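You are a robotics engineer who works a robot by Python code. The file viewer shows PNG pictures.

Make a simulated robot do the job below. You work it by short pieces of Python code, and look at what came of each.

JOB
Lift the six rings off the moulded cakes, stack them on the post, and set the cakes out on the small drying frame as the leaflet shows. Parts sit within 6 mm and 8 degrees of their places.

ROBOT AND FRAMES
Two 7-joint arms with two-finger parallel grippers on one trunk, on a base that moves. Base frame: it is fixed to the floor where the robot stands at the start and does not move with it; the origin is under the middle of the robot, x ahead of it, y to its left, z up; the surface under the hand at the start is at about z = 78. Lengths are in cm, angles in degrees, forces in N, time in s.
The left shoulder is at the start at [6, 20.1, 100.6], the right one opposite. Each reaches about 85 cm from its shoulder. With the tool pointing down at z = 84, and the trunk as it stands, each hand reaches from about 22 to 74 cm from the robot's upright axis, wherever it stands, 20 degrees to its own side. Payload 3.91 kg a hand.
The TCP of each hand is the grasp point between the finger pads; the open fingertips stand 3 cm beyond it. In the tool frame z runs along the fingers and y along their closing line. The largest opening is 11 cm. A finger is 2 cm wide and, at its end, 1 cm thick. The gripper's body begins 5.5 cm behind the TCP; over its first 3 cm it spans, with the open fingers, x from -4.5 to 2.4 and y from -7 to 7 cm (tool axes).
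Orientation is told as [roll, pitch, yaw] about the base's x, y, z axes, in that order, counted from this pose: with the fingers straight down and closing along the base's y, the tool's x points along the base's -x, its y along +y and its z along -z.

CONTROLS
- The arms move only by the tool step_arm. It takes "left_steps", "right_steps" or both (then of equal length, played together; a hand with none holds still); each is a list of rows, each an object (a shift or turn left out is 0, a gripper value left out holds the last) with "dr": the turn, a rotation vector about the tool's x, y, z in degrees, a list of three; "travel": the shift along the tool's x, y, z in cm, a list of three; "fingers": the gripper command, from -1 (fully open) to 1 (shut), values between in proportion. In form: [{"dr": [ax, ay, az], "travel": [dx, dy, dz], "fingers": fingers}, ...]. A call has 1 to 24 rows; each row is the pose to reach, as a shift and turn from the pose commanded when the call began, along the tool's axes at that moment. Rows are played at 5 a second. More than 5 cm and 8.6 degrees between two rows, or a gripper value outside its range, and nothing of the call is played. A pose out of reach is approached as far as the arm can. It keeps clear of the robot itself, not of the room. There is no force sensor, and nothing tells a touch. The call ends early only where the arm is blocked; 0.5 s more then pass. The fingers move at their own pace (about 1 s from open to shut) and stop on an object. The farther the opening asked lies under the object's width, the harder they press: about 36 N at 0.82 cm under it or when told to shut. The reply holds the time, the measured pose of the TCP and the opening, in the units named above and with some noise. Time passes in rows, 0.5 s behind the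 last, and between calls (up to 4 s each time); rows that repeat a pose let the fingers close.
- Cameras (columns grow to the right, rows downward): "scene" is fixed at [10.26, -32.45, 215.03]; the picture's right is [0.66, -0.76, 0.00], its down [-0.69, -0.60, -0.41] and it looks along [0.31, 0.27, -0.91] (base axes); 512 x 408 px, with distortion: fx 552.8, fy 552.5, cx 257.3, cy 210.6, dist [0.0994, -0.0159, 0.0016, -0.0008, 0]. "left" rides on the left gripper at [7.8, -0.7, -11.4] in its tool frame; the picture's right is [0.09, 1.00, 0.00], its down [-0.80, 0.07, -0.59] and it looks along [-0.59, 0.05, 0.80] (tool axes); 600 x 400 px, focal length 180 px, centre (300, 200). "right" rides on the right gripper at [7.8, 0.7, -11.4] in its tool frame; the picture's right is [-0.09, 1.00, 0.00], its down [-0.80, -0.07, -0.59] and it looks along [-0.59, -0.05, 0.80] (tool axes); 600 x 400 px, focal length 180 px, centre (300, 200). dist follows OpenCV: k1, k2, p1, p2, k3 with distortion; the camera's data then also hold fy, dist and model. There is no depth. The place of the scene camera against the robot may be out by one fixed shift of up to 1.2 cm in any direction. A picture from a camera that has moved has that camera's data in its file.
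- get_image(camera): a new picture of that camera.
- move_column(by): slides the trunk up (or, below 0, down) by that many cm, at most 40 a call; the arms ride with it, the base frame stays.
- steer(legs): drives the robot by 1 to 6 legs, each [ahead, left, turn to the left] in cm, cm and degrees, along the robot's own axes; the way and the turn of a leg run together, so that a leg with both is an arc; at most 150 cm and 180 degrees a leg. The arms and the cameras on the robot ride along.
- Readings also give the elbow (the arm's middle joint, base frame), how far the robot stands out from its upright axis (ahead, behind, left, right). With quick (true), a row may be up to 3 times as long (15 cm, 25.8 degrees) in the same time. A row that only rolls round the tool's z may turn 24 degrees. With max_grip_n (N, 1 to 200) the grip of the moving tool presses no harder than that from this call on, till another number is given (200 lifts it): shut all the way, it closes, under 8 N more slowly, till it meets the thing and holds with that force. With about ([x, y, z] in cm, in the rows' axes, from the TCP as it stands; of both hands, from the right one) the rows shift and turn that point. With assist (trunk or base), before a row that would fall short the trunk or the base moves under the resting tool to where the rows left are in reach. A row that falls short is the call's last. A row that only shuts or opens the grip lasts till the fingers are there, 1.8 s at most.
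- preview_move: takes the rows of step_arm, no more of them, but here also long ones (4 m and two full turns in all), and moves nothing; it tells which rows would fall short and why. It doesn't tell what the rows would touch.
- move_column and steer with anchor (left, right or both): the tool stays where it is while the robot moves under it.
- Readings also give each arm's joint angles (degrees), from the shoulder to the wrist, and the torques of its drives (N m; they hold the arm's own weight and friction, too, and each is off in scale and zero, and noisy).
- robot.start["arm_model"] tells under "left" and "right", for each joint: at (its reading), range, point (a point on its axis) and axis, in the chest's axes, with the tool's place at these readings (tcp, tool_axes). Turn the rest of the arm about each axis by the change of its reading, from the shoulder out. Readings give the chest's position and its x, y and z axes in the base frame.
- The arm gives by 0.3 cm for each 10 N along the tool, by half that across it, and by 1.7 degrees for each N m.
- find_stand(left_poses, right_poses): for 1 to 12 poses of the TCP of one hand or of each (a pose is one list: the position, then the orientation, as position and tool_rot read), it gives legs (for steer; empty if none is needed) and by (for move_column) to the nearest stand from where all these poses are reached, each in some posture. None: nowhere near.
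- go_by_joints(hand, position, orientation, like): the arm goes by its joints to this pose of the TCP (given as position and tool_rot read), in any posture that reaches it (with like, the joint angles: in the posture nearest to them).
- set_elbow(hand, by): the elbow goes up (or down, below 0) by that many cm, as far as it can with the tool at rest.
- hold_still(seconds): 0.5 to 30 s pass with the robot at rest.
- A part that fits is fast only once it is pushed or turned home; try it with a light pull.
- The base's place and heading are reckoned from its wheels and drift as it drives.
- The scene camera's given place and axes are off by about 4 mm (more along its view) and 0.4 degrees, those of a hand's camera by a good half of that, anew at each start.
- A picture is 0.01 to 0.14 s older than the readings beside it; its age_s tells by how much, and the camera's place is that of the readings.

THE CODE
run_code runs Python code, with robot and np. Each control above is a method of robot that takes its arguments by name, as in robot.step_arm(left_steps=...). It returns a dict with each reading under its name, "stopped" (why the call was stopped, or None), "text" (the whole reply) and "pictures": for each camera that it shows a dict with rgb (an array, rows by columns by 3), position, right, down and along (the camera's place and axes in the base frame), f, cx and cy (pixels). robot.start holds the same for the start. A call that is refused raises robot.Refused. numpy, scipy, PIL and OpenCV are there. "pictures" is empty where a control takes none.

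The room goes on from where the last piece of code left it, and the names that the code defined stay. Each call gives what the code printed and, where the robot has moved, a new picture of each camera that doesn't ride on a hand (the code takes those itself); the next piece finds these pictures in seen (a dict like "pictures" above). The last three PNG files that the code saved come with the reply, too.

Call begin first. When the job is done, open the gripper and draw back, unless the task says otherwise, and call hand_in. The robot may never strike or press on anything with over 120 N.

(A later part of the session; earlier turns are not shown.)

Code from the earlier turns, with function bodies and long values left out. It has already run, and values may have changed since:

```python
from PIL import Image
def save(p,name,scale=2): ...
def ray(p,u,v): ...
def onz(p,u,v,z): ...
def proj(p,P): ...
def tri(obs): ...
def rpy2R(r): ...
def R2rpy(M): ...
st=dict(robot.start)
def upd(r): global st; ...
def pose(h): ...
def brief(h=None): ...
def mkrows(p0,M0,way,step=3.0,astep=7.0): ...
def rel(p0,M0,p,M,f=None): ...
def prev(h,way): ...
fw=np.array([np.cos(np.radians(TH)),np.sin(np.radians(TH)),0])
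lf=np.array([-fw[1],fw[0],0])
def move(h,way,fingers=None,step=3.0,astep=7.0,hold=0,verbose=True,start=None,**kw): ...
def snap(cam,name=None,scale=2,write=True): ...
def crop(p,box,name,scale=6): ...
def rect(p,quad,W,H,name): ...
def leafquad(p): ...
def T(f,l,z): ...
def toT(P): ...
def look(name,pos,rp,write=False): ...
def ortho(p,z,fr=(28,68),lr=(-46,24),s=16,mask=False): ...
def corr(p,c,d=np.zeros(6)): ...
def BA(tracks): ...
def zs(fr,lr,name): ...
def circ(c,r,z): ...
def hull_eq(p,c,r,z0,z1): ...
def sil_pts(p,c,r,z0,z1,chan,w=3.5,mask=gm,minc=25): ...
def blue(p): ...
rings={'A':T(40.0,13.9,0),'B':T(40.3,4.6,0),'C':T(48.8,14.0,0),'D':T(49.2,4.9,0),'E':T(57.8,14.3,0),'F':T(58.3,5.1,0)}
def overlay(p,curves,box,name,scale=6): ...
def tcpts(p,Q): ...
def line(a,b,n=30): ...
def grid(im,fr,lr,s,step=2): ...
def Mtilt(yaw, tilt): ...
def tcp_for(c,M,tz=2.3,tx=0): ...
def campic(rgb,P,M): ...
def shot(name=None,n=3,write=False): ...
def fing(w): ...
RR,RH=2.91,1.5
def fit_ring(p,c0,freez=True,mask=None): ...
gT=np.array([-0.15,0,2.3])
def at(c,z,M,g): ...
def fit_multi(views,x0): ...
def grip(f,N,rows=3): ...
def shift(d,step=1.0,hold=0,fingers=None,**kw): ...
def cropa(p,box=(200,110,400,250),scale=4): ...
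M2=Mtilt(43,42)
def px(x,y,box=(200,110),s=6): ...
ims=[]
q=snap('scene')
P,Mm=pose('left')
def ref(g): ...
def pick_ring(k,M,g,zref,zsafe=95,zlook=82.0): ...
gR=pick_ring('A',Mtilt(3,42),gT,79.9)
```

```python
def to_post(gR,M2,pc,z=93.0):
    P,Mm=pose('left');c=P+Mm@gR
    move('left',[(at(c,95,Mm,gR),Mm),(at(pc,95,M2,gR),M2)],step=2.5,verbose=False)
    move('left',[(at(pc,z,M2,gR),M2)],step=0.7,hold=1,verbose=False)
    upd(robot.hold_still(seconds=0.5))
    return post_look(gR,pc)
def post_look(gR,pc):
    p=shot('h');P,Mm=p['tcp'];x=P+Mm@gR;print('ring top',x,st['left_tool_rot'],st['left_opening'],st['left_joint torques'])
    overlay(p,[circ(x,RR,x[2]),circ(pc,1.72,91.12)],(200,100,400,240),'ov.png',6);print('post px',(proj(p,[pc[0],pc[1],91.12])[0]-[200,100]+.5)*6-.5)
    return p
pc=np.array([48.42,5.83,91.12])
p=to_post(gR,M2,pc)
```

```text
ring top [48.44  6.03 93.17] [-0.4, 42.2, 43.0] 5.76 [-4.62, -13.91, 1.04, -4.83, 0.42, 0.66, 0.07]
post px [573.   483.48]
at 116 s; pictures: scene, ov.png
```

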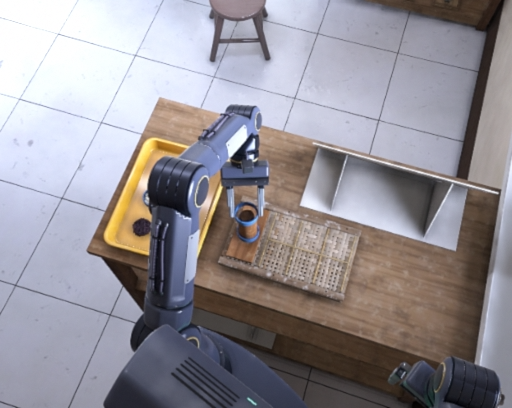

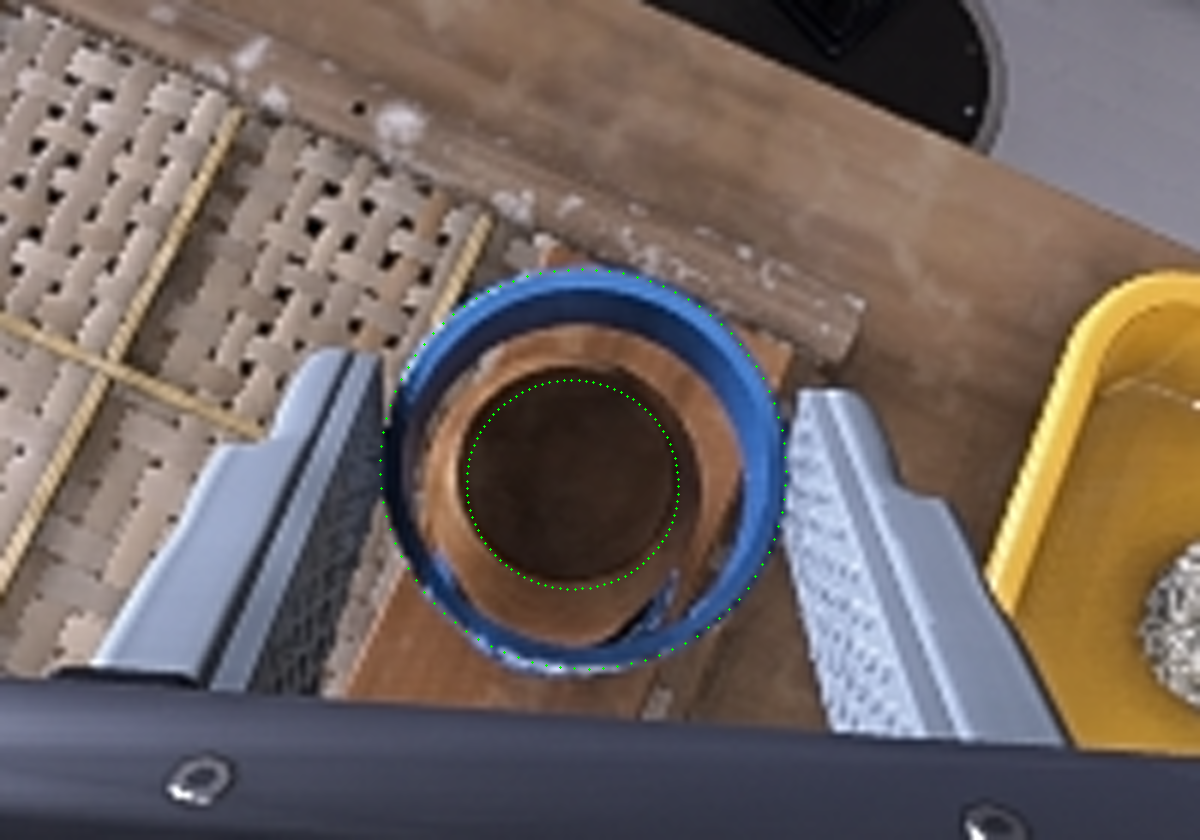

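```python
def align(p,gR,x,y):
    pm=onz(p,*px(x,y,(200,100)),91.12);P,Mm=p['tcp'];d=pm-(P+Mm@gR);d[2]=0;print('post',pm,'shift',d)
    return pm,d
def lower_release(gR,d,ztouch,tq=5,thr=0.35,wopen=7.4,zup=95):
    shift(d+[0,0,-0.6],step=0.4)
    shift([0,0,89.0-ref(gR)[2]],step=0.5) if ztouch+0.7<89 else None
    ims=[cropa(shot(),(200,90,400,260),3)];print(ref(gR),st['left_joint torques'])
    shift([0,0,ztouch+0.6-ref(gR)[2]],step=0.6)
    t0=np.array(st['left_joint torques']);print(ref(gR),t0)
    for i in range(5):
        shift([0,0,-0.15],step=0.15);t=np.array(st['left_joint torques']);print(ref(gR),t-t0)
        if abs(t[tq]-t0[tq])>thr: break
    ims.append(cropa(shot(),(200,90,400,260),3))
    grip(fing(wopen),7,5)
    shift([0,0,zup-ref(gR)[2]],step=1.5)
    ims.append(cropa(shot(),(200,90,400,260),3))
    Image.fromarray(np.hstack(ims)).save('place.png')
pm,d=align(p,gR,568,477)
lower_release(gR,d,83.6)
```

```text
post [48.41  5.7  91.12] shift [-0.04 -0.33  0.  ]
[48.39  5.73 88.98] [-4.58, -14.09, 0.94, -4.26, 0.39, 0.59, 0.04]
[48.32  5.77 84.09] [ -4.81 -15.03   0.73  -3.64   0.33   0.66   0.04]
[48.4   5.68 84.06] [-0.05  0.22  0.1  -0.13  0.04  0.    0.03]
[48.5   5.8  83.94] [ 0.47  1.34 -0.04 -0.66 -0.06 -0.3  -0.01]
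[48.5   5.81 83.93] [ 1.11  1.91 -0.3   0.76 -0.26 -0.69 -0.03]
at 126 s; pictures: scene, place.png
```

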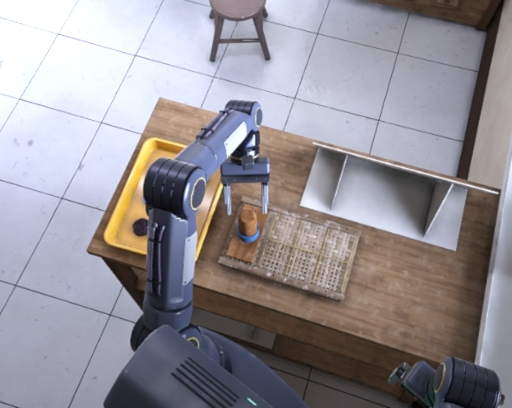

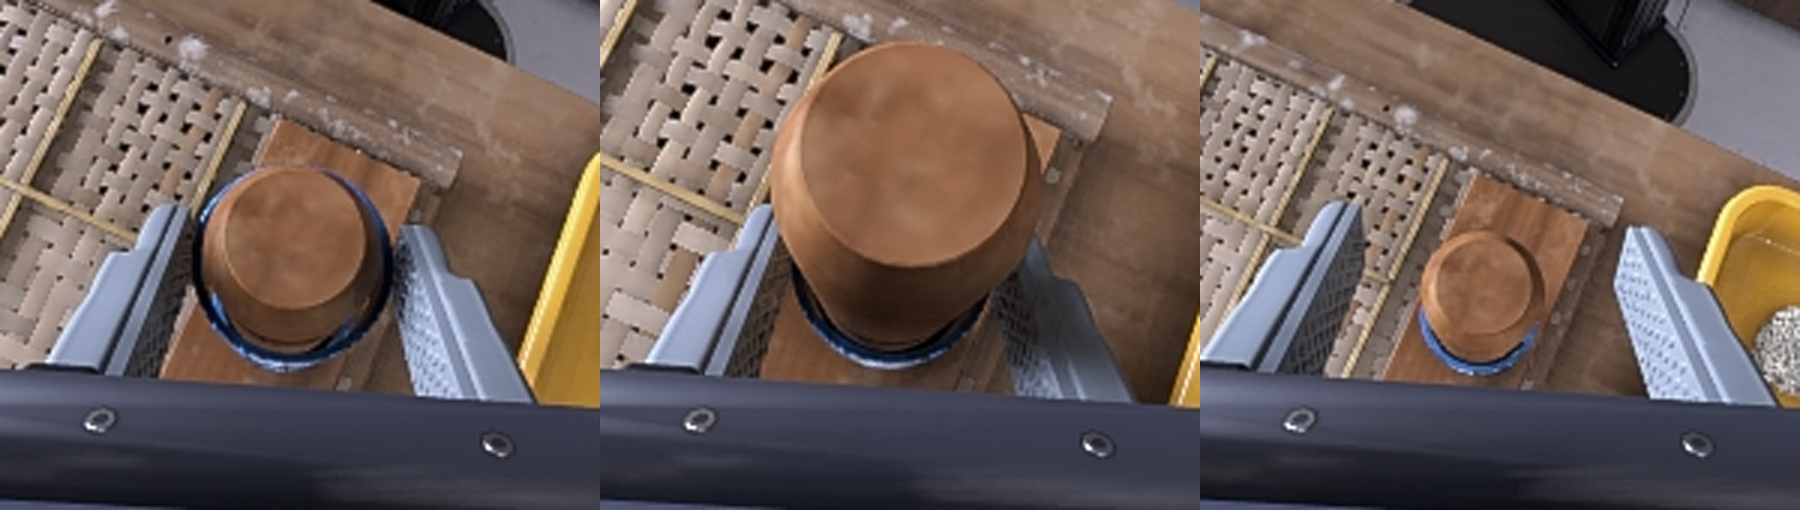

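```python
RH=1.7
g20=np.array([0,0,2.1]);M20=Mtilt(23,20)
gR=pick_ring('D',M20,g20,79.9)
pc=np.array([48.35,5.76,91.12])
p=to_post(gR,M20,pc,93.3)
```

```text
hover [43.49 23.59 80.19] 90 0.06 prior [43.43 23.73  0.  ]
low [43.46 23.68 80.08] 90 0.06
ref [43.49 23.6  79.99] [-3.82, -14.23, 0.29, -3.74, 0.05, 0.28, 0.02]
opening 5.73 [-3.95, -14.25, 0.13, -4.03, 0.01, 0.35, 0.06]
in tool [ 0.   -0.13  2.07] 84 0.15 5.73
ring top [48.53  5.73 93.51] [-0.2, 19.9, 22.9] 5.73 [-3.93, -10.97, 1.52, -5.09, 0.21, 0.35, 0.08]
post px [589.51 436.77]
at 142 s; pictures: scene, pick.png, ov.png
```

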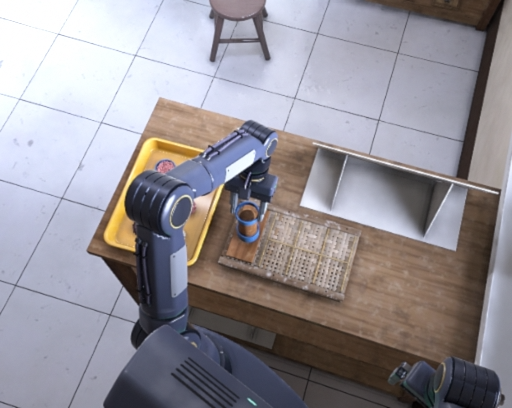

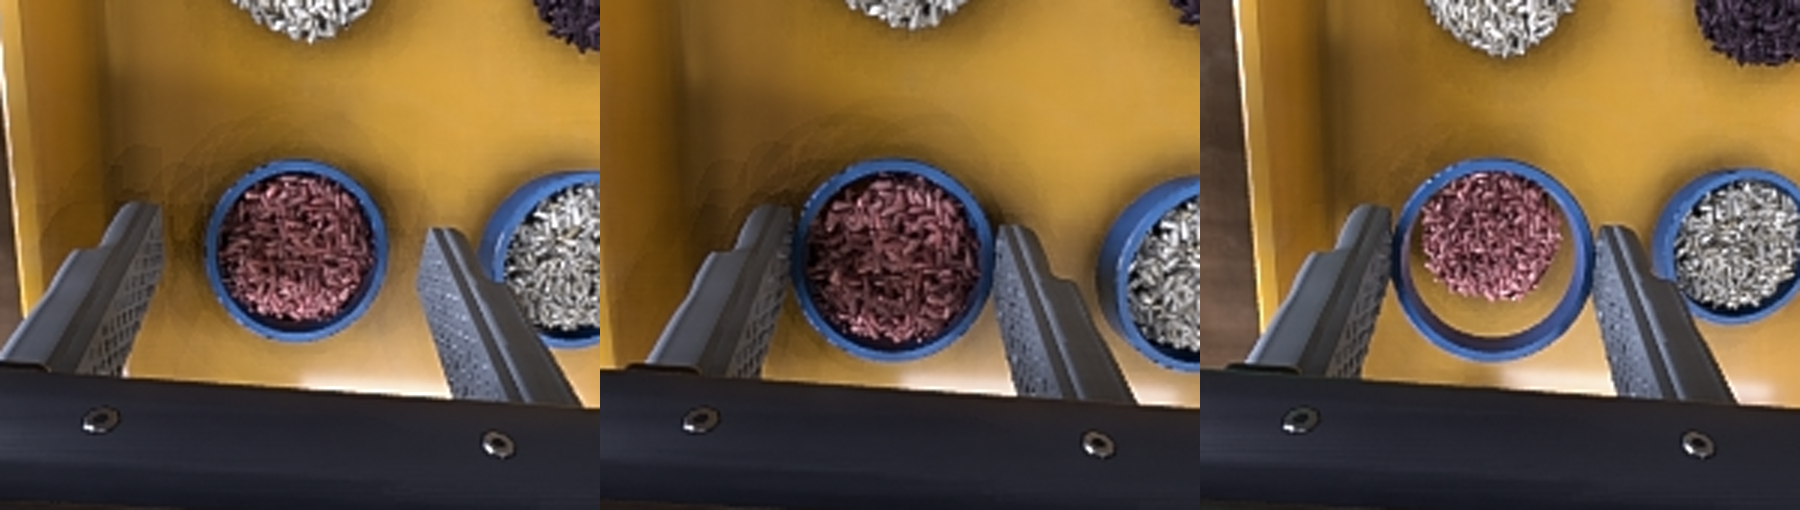

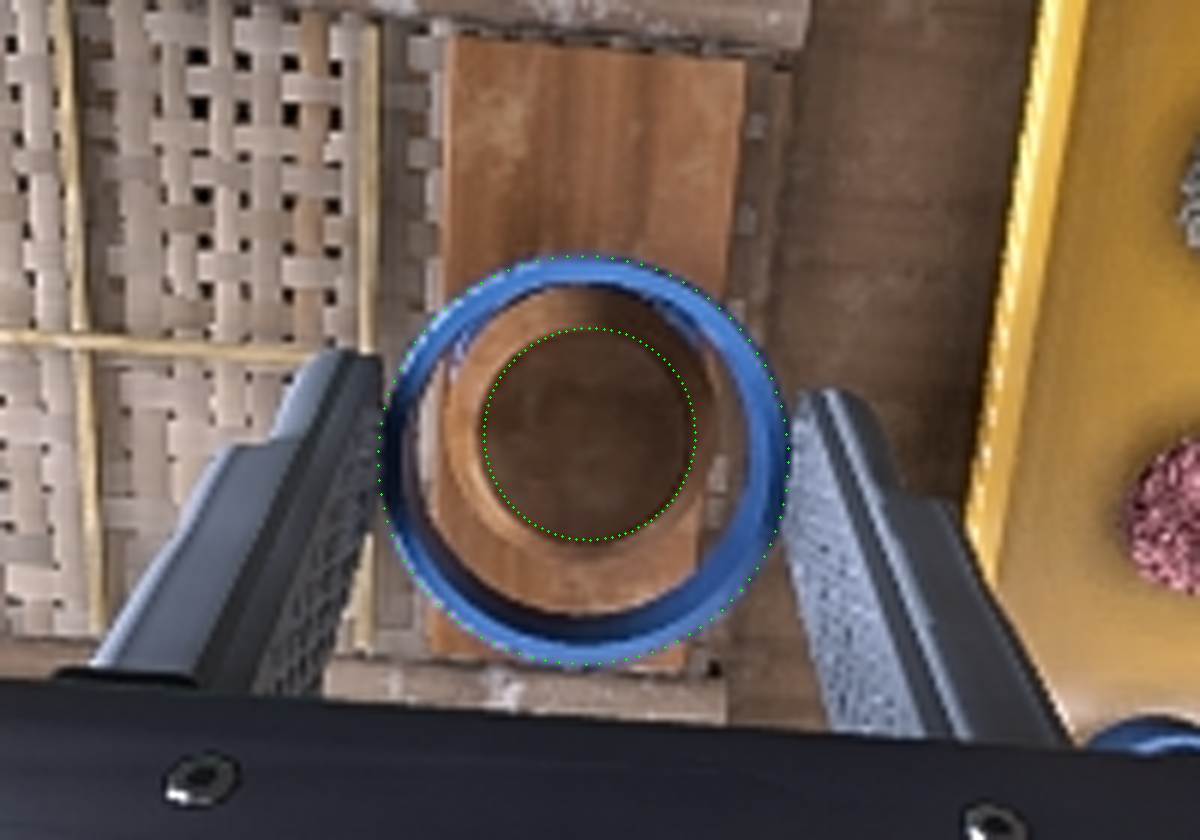

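```python
pm,d=align(p,gR,587,436)
lower_release(gR,d,85.7,thr=0.15)
gR=pick_ring('C',M20,g20,79.9)
pc=np.array([48.33,5.74,91.12])
p=to_post(gR,M20,pc,93.3)
```

```text
post [48.36  5.72 91.12] shift [-0.17 -0.01  0.  ]
[48.14  5.82 88.88] [-4.11, -11.03, 1.37, -4.53, 0.2, 0.27, 0.11]
[48.28  5.67 86.32] [ -3.96 -11.38   1.4   -4.25   0.22   0.26   0.08]
[48.31  5.79 86.16] [ 0.02 -0.77 -0.25  0.2  -0.09 -0.01 -0.02]
[48.25  5.78 86.09] [ 0.07 -0.2  -0.12 -0.2  -0.03  0.02 -0.04]
[48.19  5.83 85.86] [-0.3  -0.42 -0.04 -0.15 -0.01  0.07  0.01]
[48.2   5.8  85.82] [ 0.08 -0.13 -0.16 -0.28  0.01  0.04 -0.06]
[48.25  5.81 85.7 ] [-0.05 -0.97 -0.24  0.27 -0.04  0.09 -0.04]
hover [39.45 31.91 80.2 ] 90 0.06 prior [39.42 32.09  0.  ]
low [39.47 32.   80.05] 90 0.06
ref [39.6  31.96 79.93] [-3.78, -15.09, -0.34, -4.51, -0.05, 0.3, 0.08]
opening 5.77 [-3.59, -15.36, -0.38, -4.49, -0.07, 0.34, 0.06]
in tool [ 0.09 -0.12  2.  ] 84 0.15 5.77
ring top [48.41  5.75 93.49] [-0.2, 19.9, 22.6] 5.77 [-3.85, -11.12, 1.52, -5.09, 0.21, 0.36, 0.06]
post px [584.61 438.36]
at 170 s; pictures: scene, place.png, pick.png, ov.png
```

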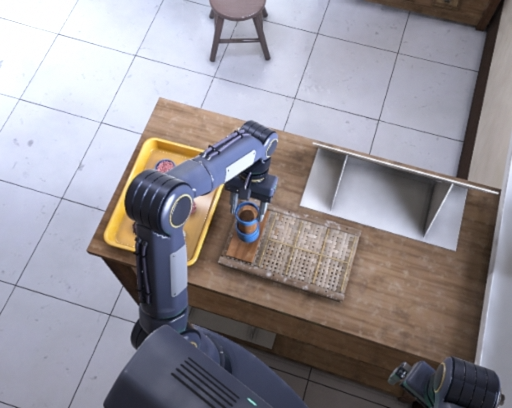

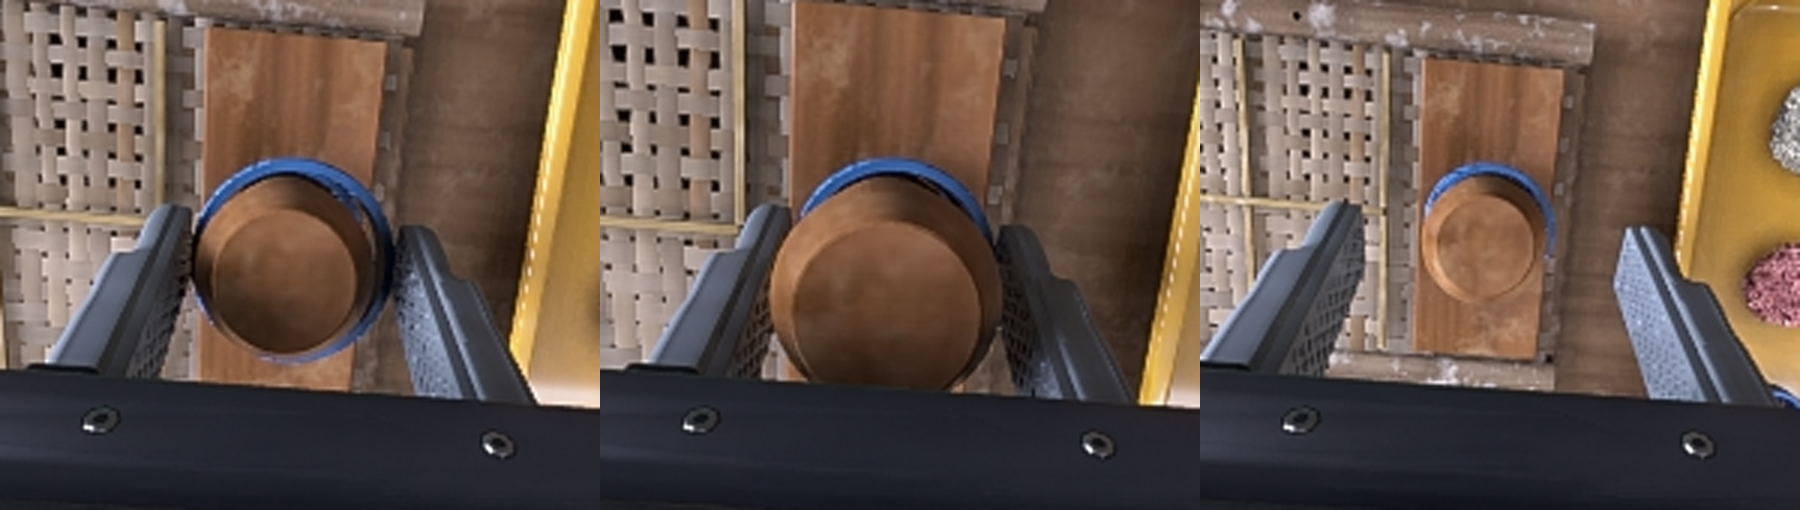

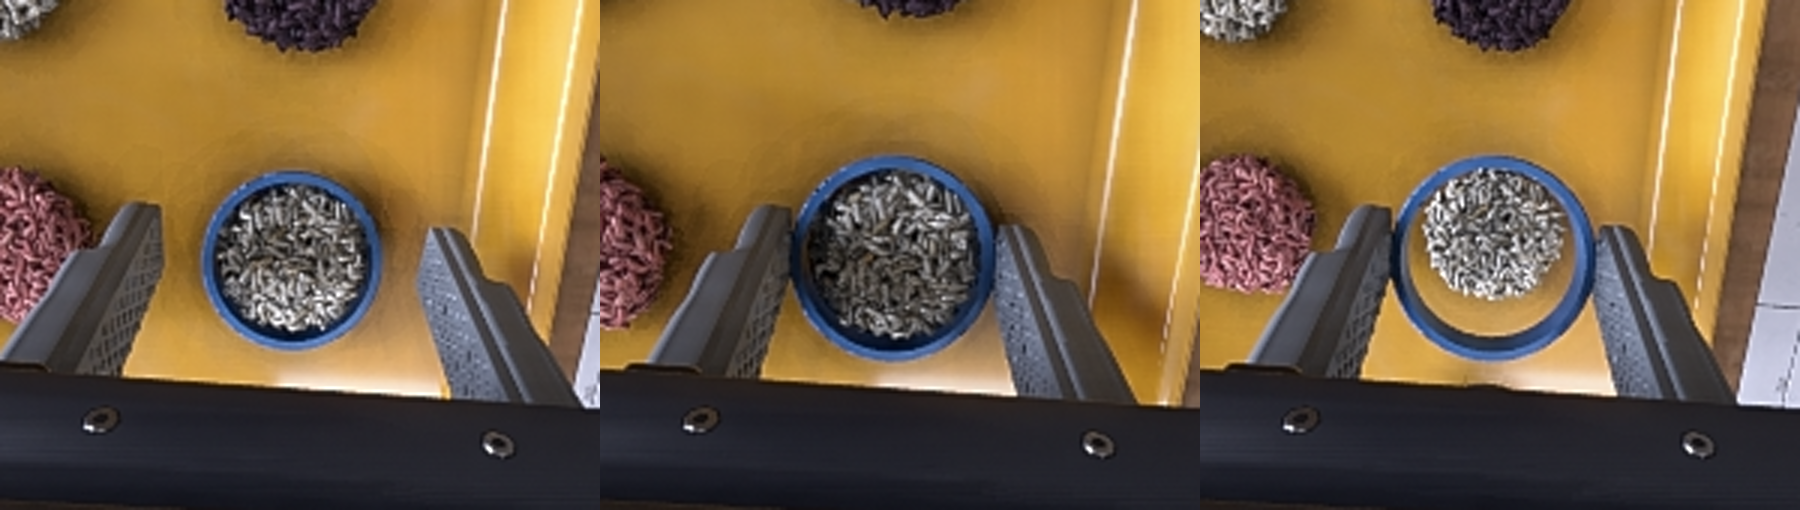

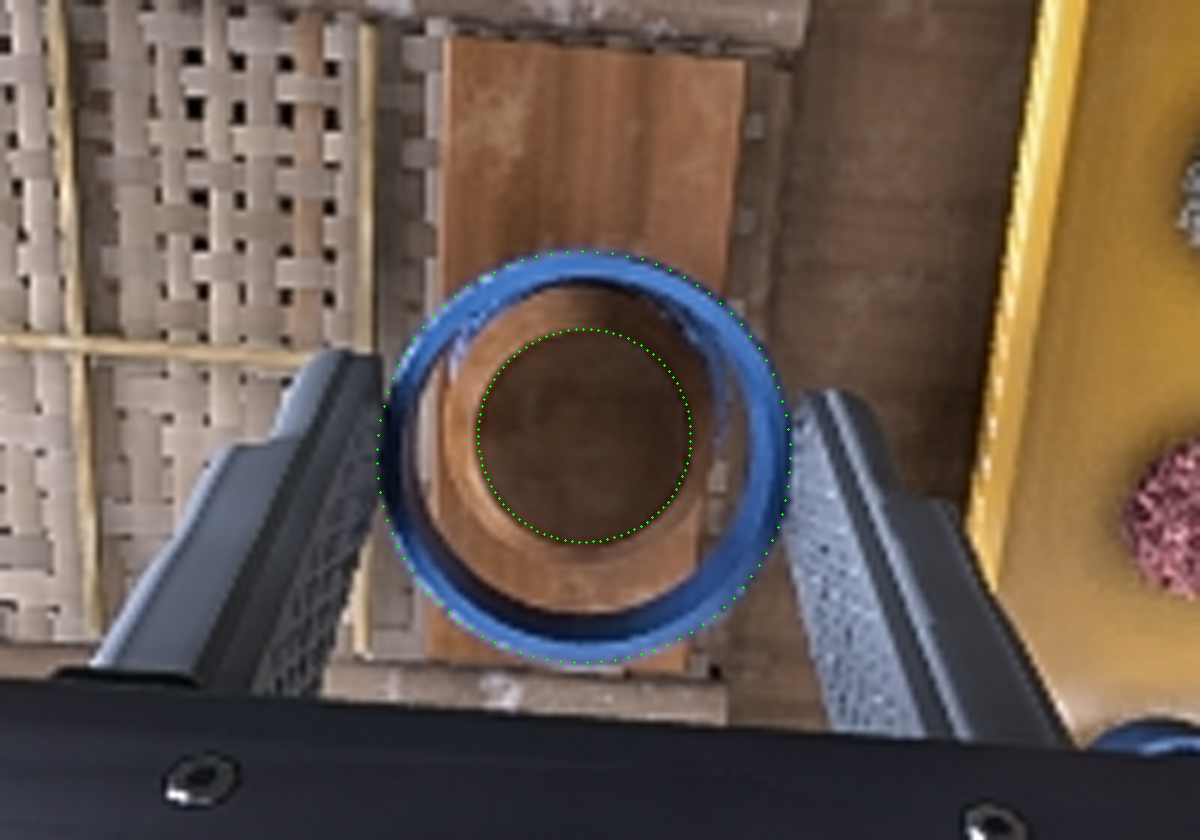

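```python
pm,d=align(p,gR,586,438)
lower_release(gR,d*0.3,87.0,thr=0.15)
gR=pick_ring('F',M20,g20,79.9)
p=to_post(gR,M20,pc,93.3)
```

```text
post [48.31  5.76 91.12] shift [-0.1  0.   0. ]
[48.34  5.77 88.93] [-4.07, -11.92, 1.31, -4.52, 0.2, 0.33, 0.09]
[48.26  5.9  87.55] [ -4.03 -11.63   1.21  -4.21   0.19   0.27   0.09]
[48.26  5.9  87.57] [-0.1  -0.35  0.03 -0.29  0.    0.08 -0.01]
[48.27  5.65 87.42] [ 0.18  0.32  0.06  0.    0.03  0.01 -0.05]
[48.24  5.76 87.48] [-0.41  0.29  0.13 -0.36  0.05  0.03  0.02]
[48.22  5.73 87.21] [ 0.1   1.03 -0.05  0.11  0.04  0.06 -0.01]
[48.27  5.74 87.21] [-0.08  1.72  0.08 -0.25  0.07 -0.47 -0.02]
hover [51.87 27.42 80.21] 90 0.07 prior [51.83 27.52  0.  ]
low [51.79 27.44 80.06] 90 0.13
ref [51.83 27.34 79.94] [-4.83, -17.64, -0.1, -4.82, -0.03, 0.28, 0.03]
opening 5.76 [-4.83, -17.32, 0.02, -5.16, -0.01, 0.37, 0.07]
in tool [ 0.02 -0.14  2.01] 84 0.15 5.76
ring top [48.49  5.92 93.29] [0.1, 19.9, 23.4] 5.76 [-3.99, -11.02, 1.5, -5.14, 0.22, 0.38, 0.07]
post px [575.22 434.67]
at 198 s; pictures: scene, place.png, pick.png, ov.png
```

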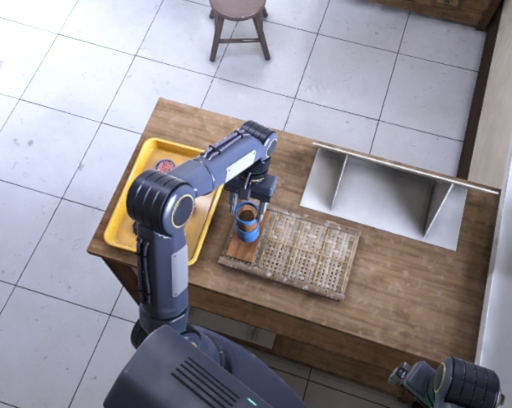

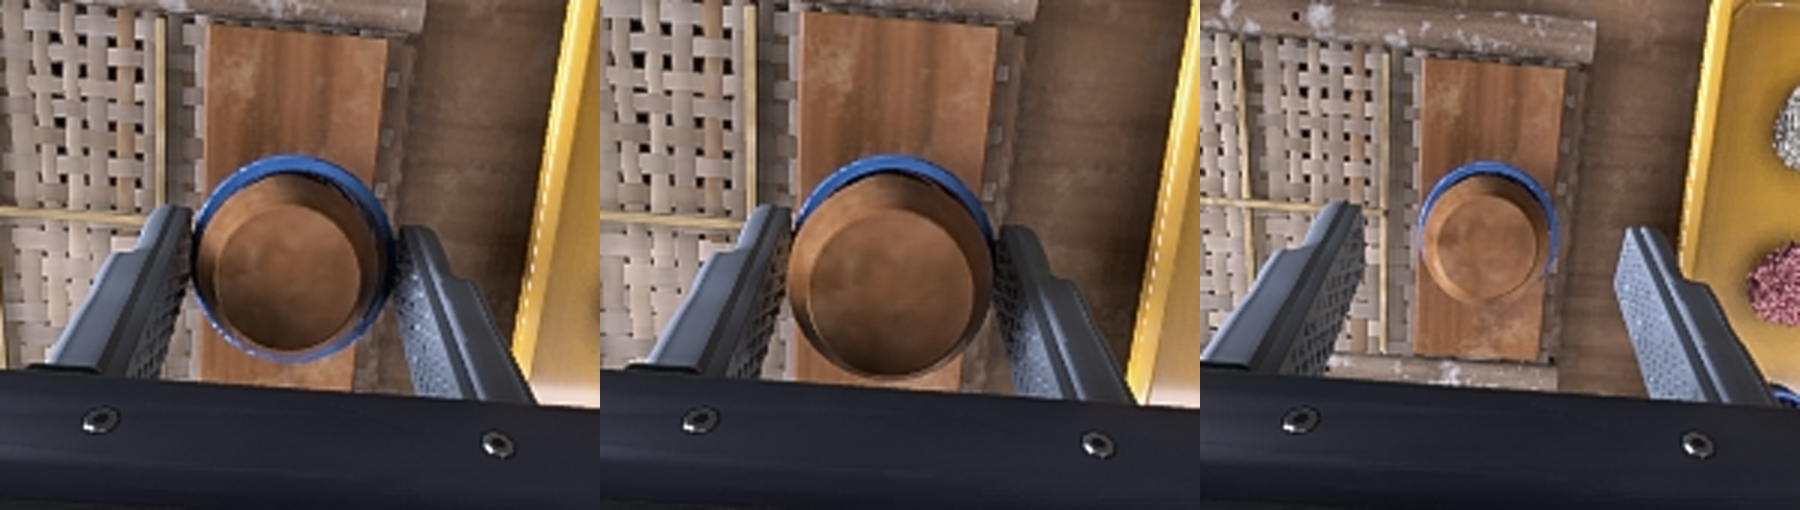

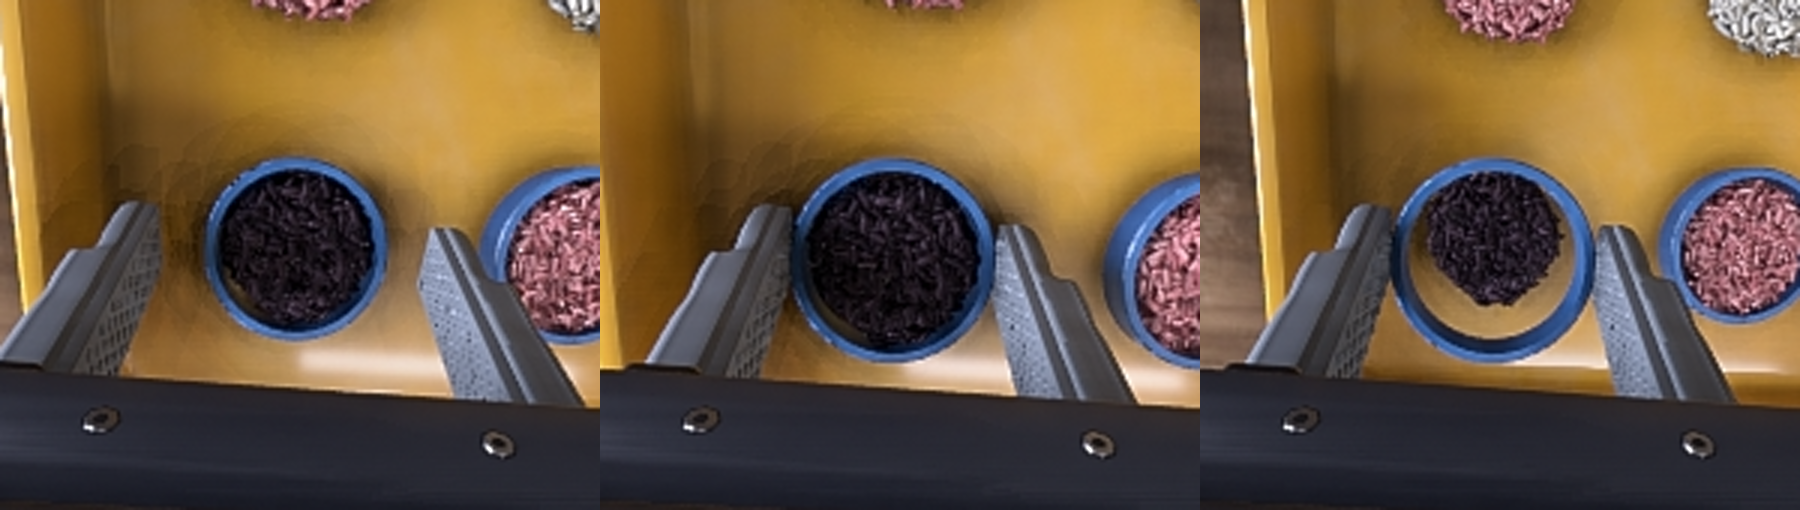

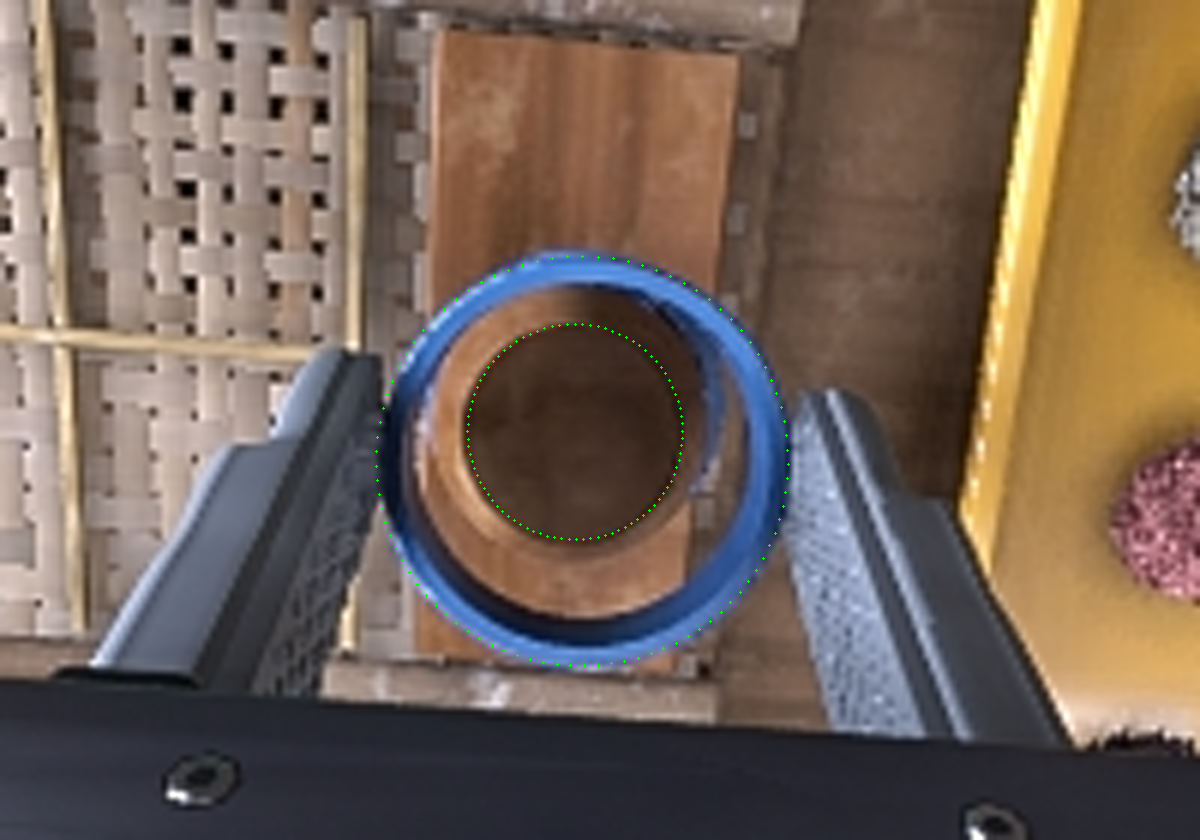

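```python
pm,d=align(p,gR,571,436)
lower_release(gR,d+0.05*fw-0.04*lf,88.65,thr=0.15)
gR=pick_ring('E',M20,g20,79.9)
p=to_post(gR,M20,pc,93.3)
```

```text
post [48.38  5.69 91.12] shift [-0.1  -0.23  0.  ]
[48.48  5.73 92.69] [-4.25, -10.76, 1.59, -4.83, 0.2, 0.27, 0.11]
[48.3   5.53 89.2 ] [ -3.84 -11.76   1.14  -5.02   0.13   0.41   0.03]
[48.27  5.57 89.06] [ 0.05  0.36  0.09  0.64  0.03 -0.14  0.  ]
[48.11  5.68 88.95] [-0.57  0.73  0.33  0.65  0.08 -0.14  0.08]
[48.3   5.77 88.8 ] [ 0.2   0.68  0.03  0.81  0.1  -0.15  0.  ]
[48.31  5.76 88.76] [ 0.64  2.09  0.07  0.59 -0.07 -0.44  0.06]
hover [47.71 35.82 80.13] 90 0.06 prior [47.73 35.91  0.  ]
low [47.66 35.77 80.08] 90 0.06
ref [47.78 35.58 79.89] [-4.46, -18.67, -0.3, -5.15, -0.08, 0.3, 0.07]
opening 5.75 [-4.44, -18.12, -0.28, -5.32, -0.06, 0.3, 0.07]
in tool [-0.06 -0.12  1.92] 84 0.15 5.75
ring top [48.37  5.69 93.42] [0.0, 20.3, 23.2] 5.75 [-3.9, -10.85, 1.49, -5.03, 0.21, 0.36, 0.07]
post px [585.18 454.75]
at 225 s; pictures: scene, place.png, pick.png, ov.png
```

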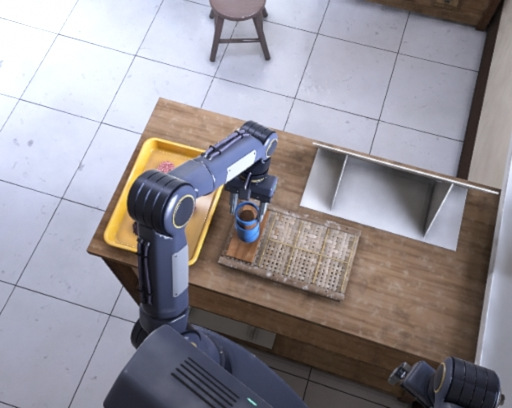

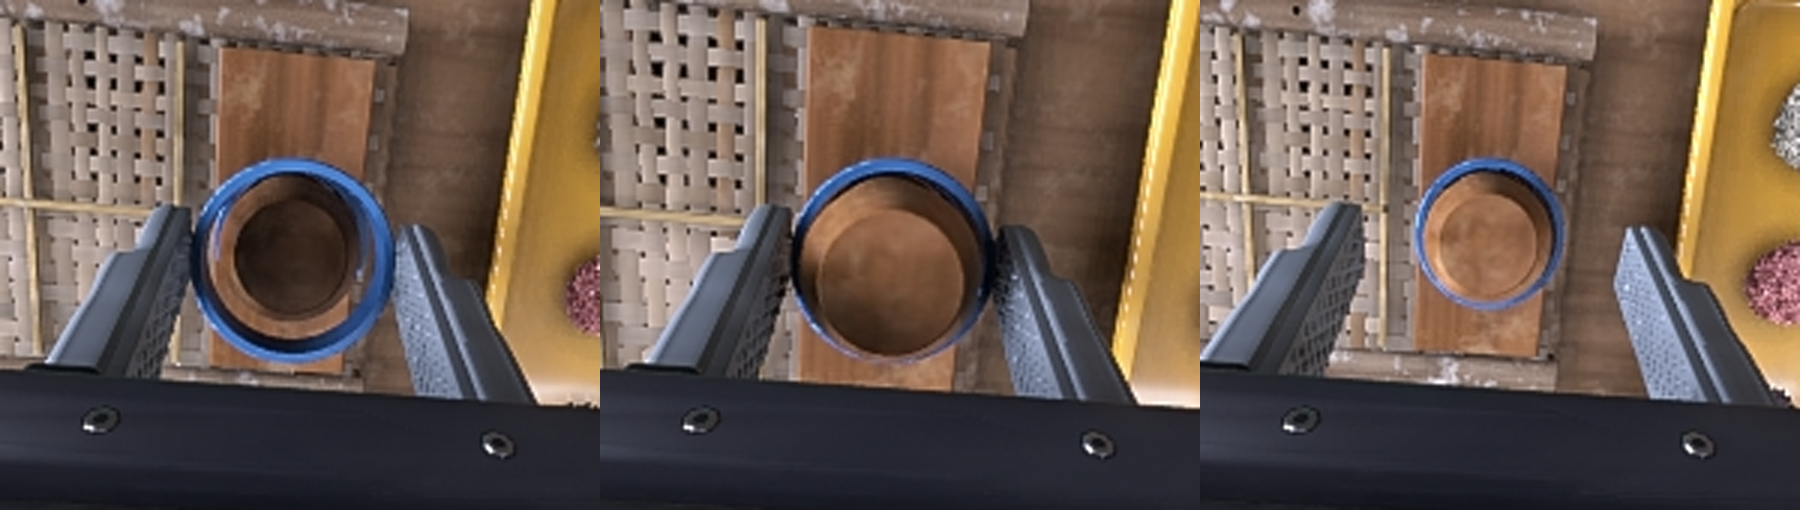

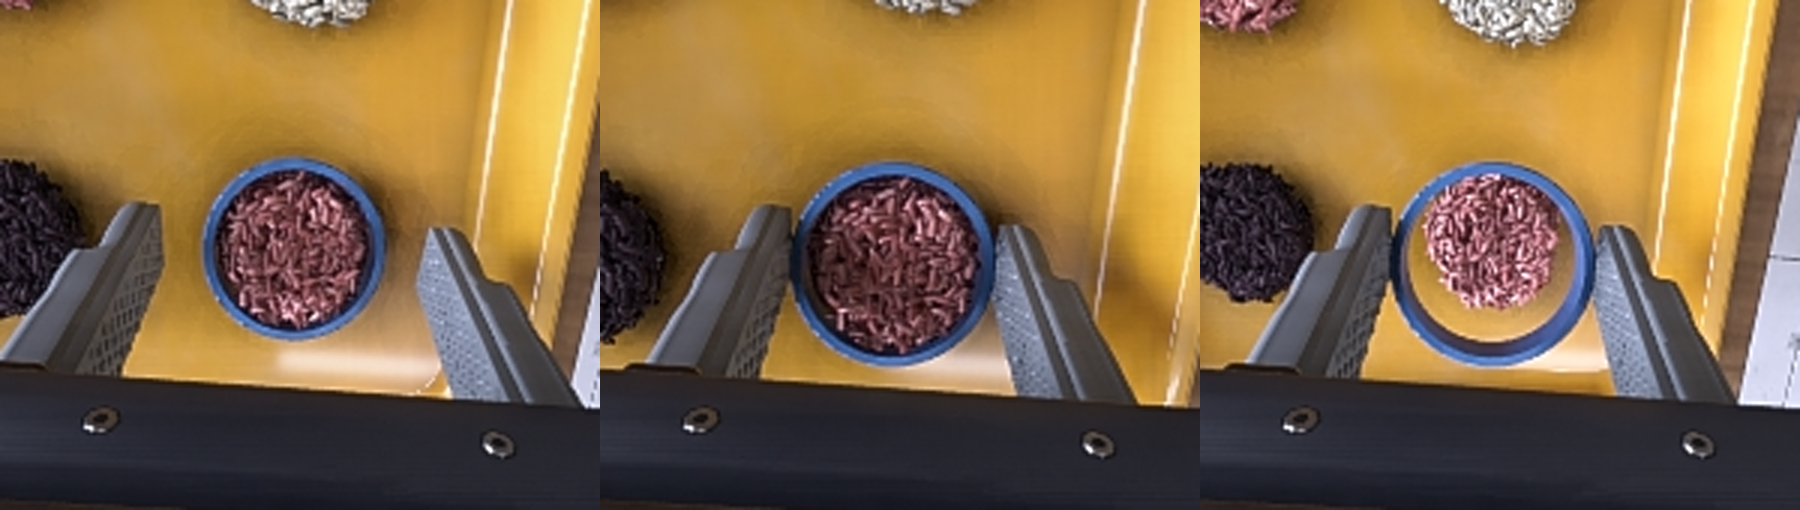

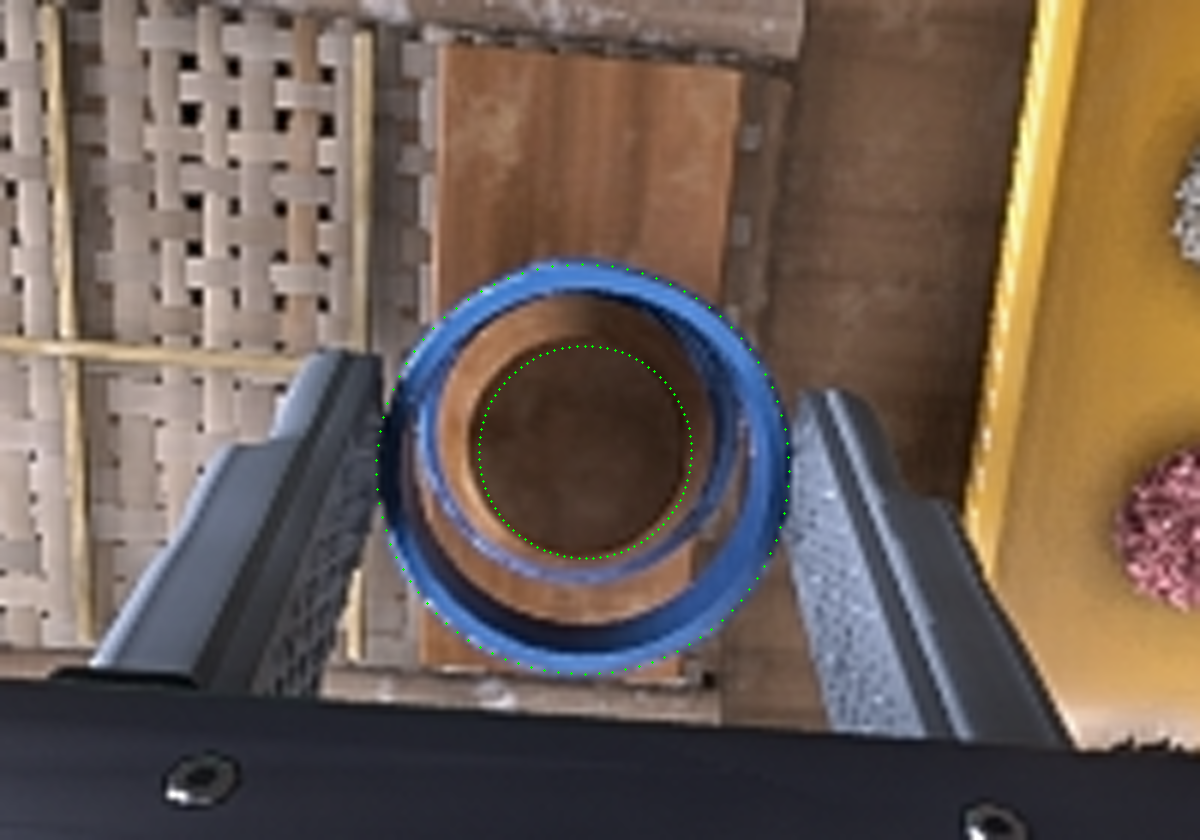

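```python
pm,d=align(p,gR,579,449)
lower_release(gR,d+0.05*fw,90.3,thr=0.2,zup=96)
move('left',[(T(50,-14,99),rpy2R([0,0,23])),(T(50,-29,99),rpy2R([0,0,23])),(T(50,-30,92),rpy2R([0,0,23]))],hold=1)
upd(robot.hold_still(seconds=0.5))
p=shot('g1',write=True);crop(p,(400,80,600,220),'c1.png',6)
```

```text
post [48.29  5.61 91.12] shift [-0.07 -0.09  0.  ]
[48.45  5.88 92.81] [-3.78, -10.56, 1.28, -4.86, 0.22, 0.28, 0.03]
[48.38  5.71 90.87] [ -3.85 -10.9    1.3   -5.08   0.24   0.33   0.04]
[48.39  5.83 90.6 ] [-0.1  -0.32  0.03  0.47 -0.04 -0.01  0.03]
[48.38  5.77 90.54] [ 0.13 -0.53 -0.03  0.55 -0.07 -0.04  0.  ]
[48.28  5.81 90.47] [ 0.   -0.45 -0.07  0.65 -0.05 -0.06  0.02]
[48.28  5.78 90.44] [ 0.76  2.17 -0.15  1.78 -0.01 -0.61 -0.01]
left [57.8, -8.05, 92.01] [-0.1, 0.4, 23.2] open 7.38 q [-19.8, 36.0, -12.4, 91.1, -14.4, 58.1, 40.8] elb [32.61, 0.34, 129.45]
t 236.7 base [7.81, -23.42, 0.0] trunk [-45.5, 13.5] stopped None
at 237 s; pictures: scene, place.png, g1.png, c1.png
```

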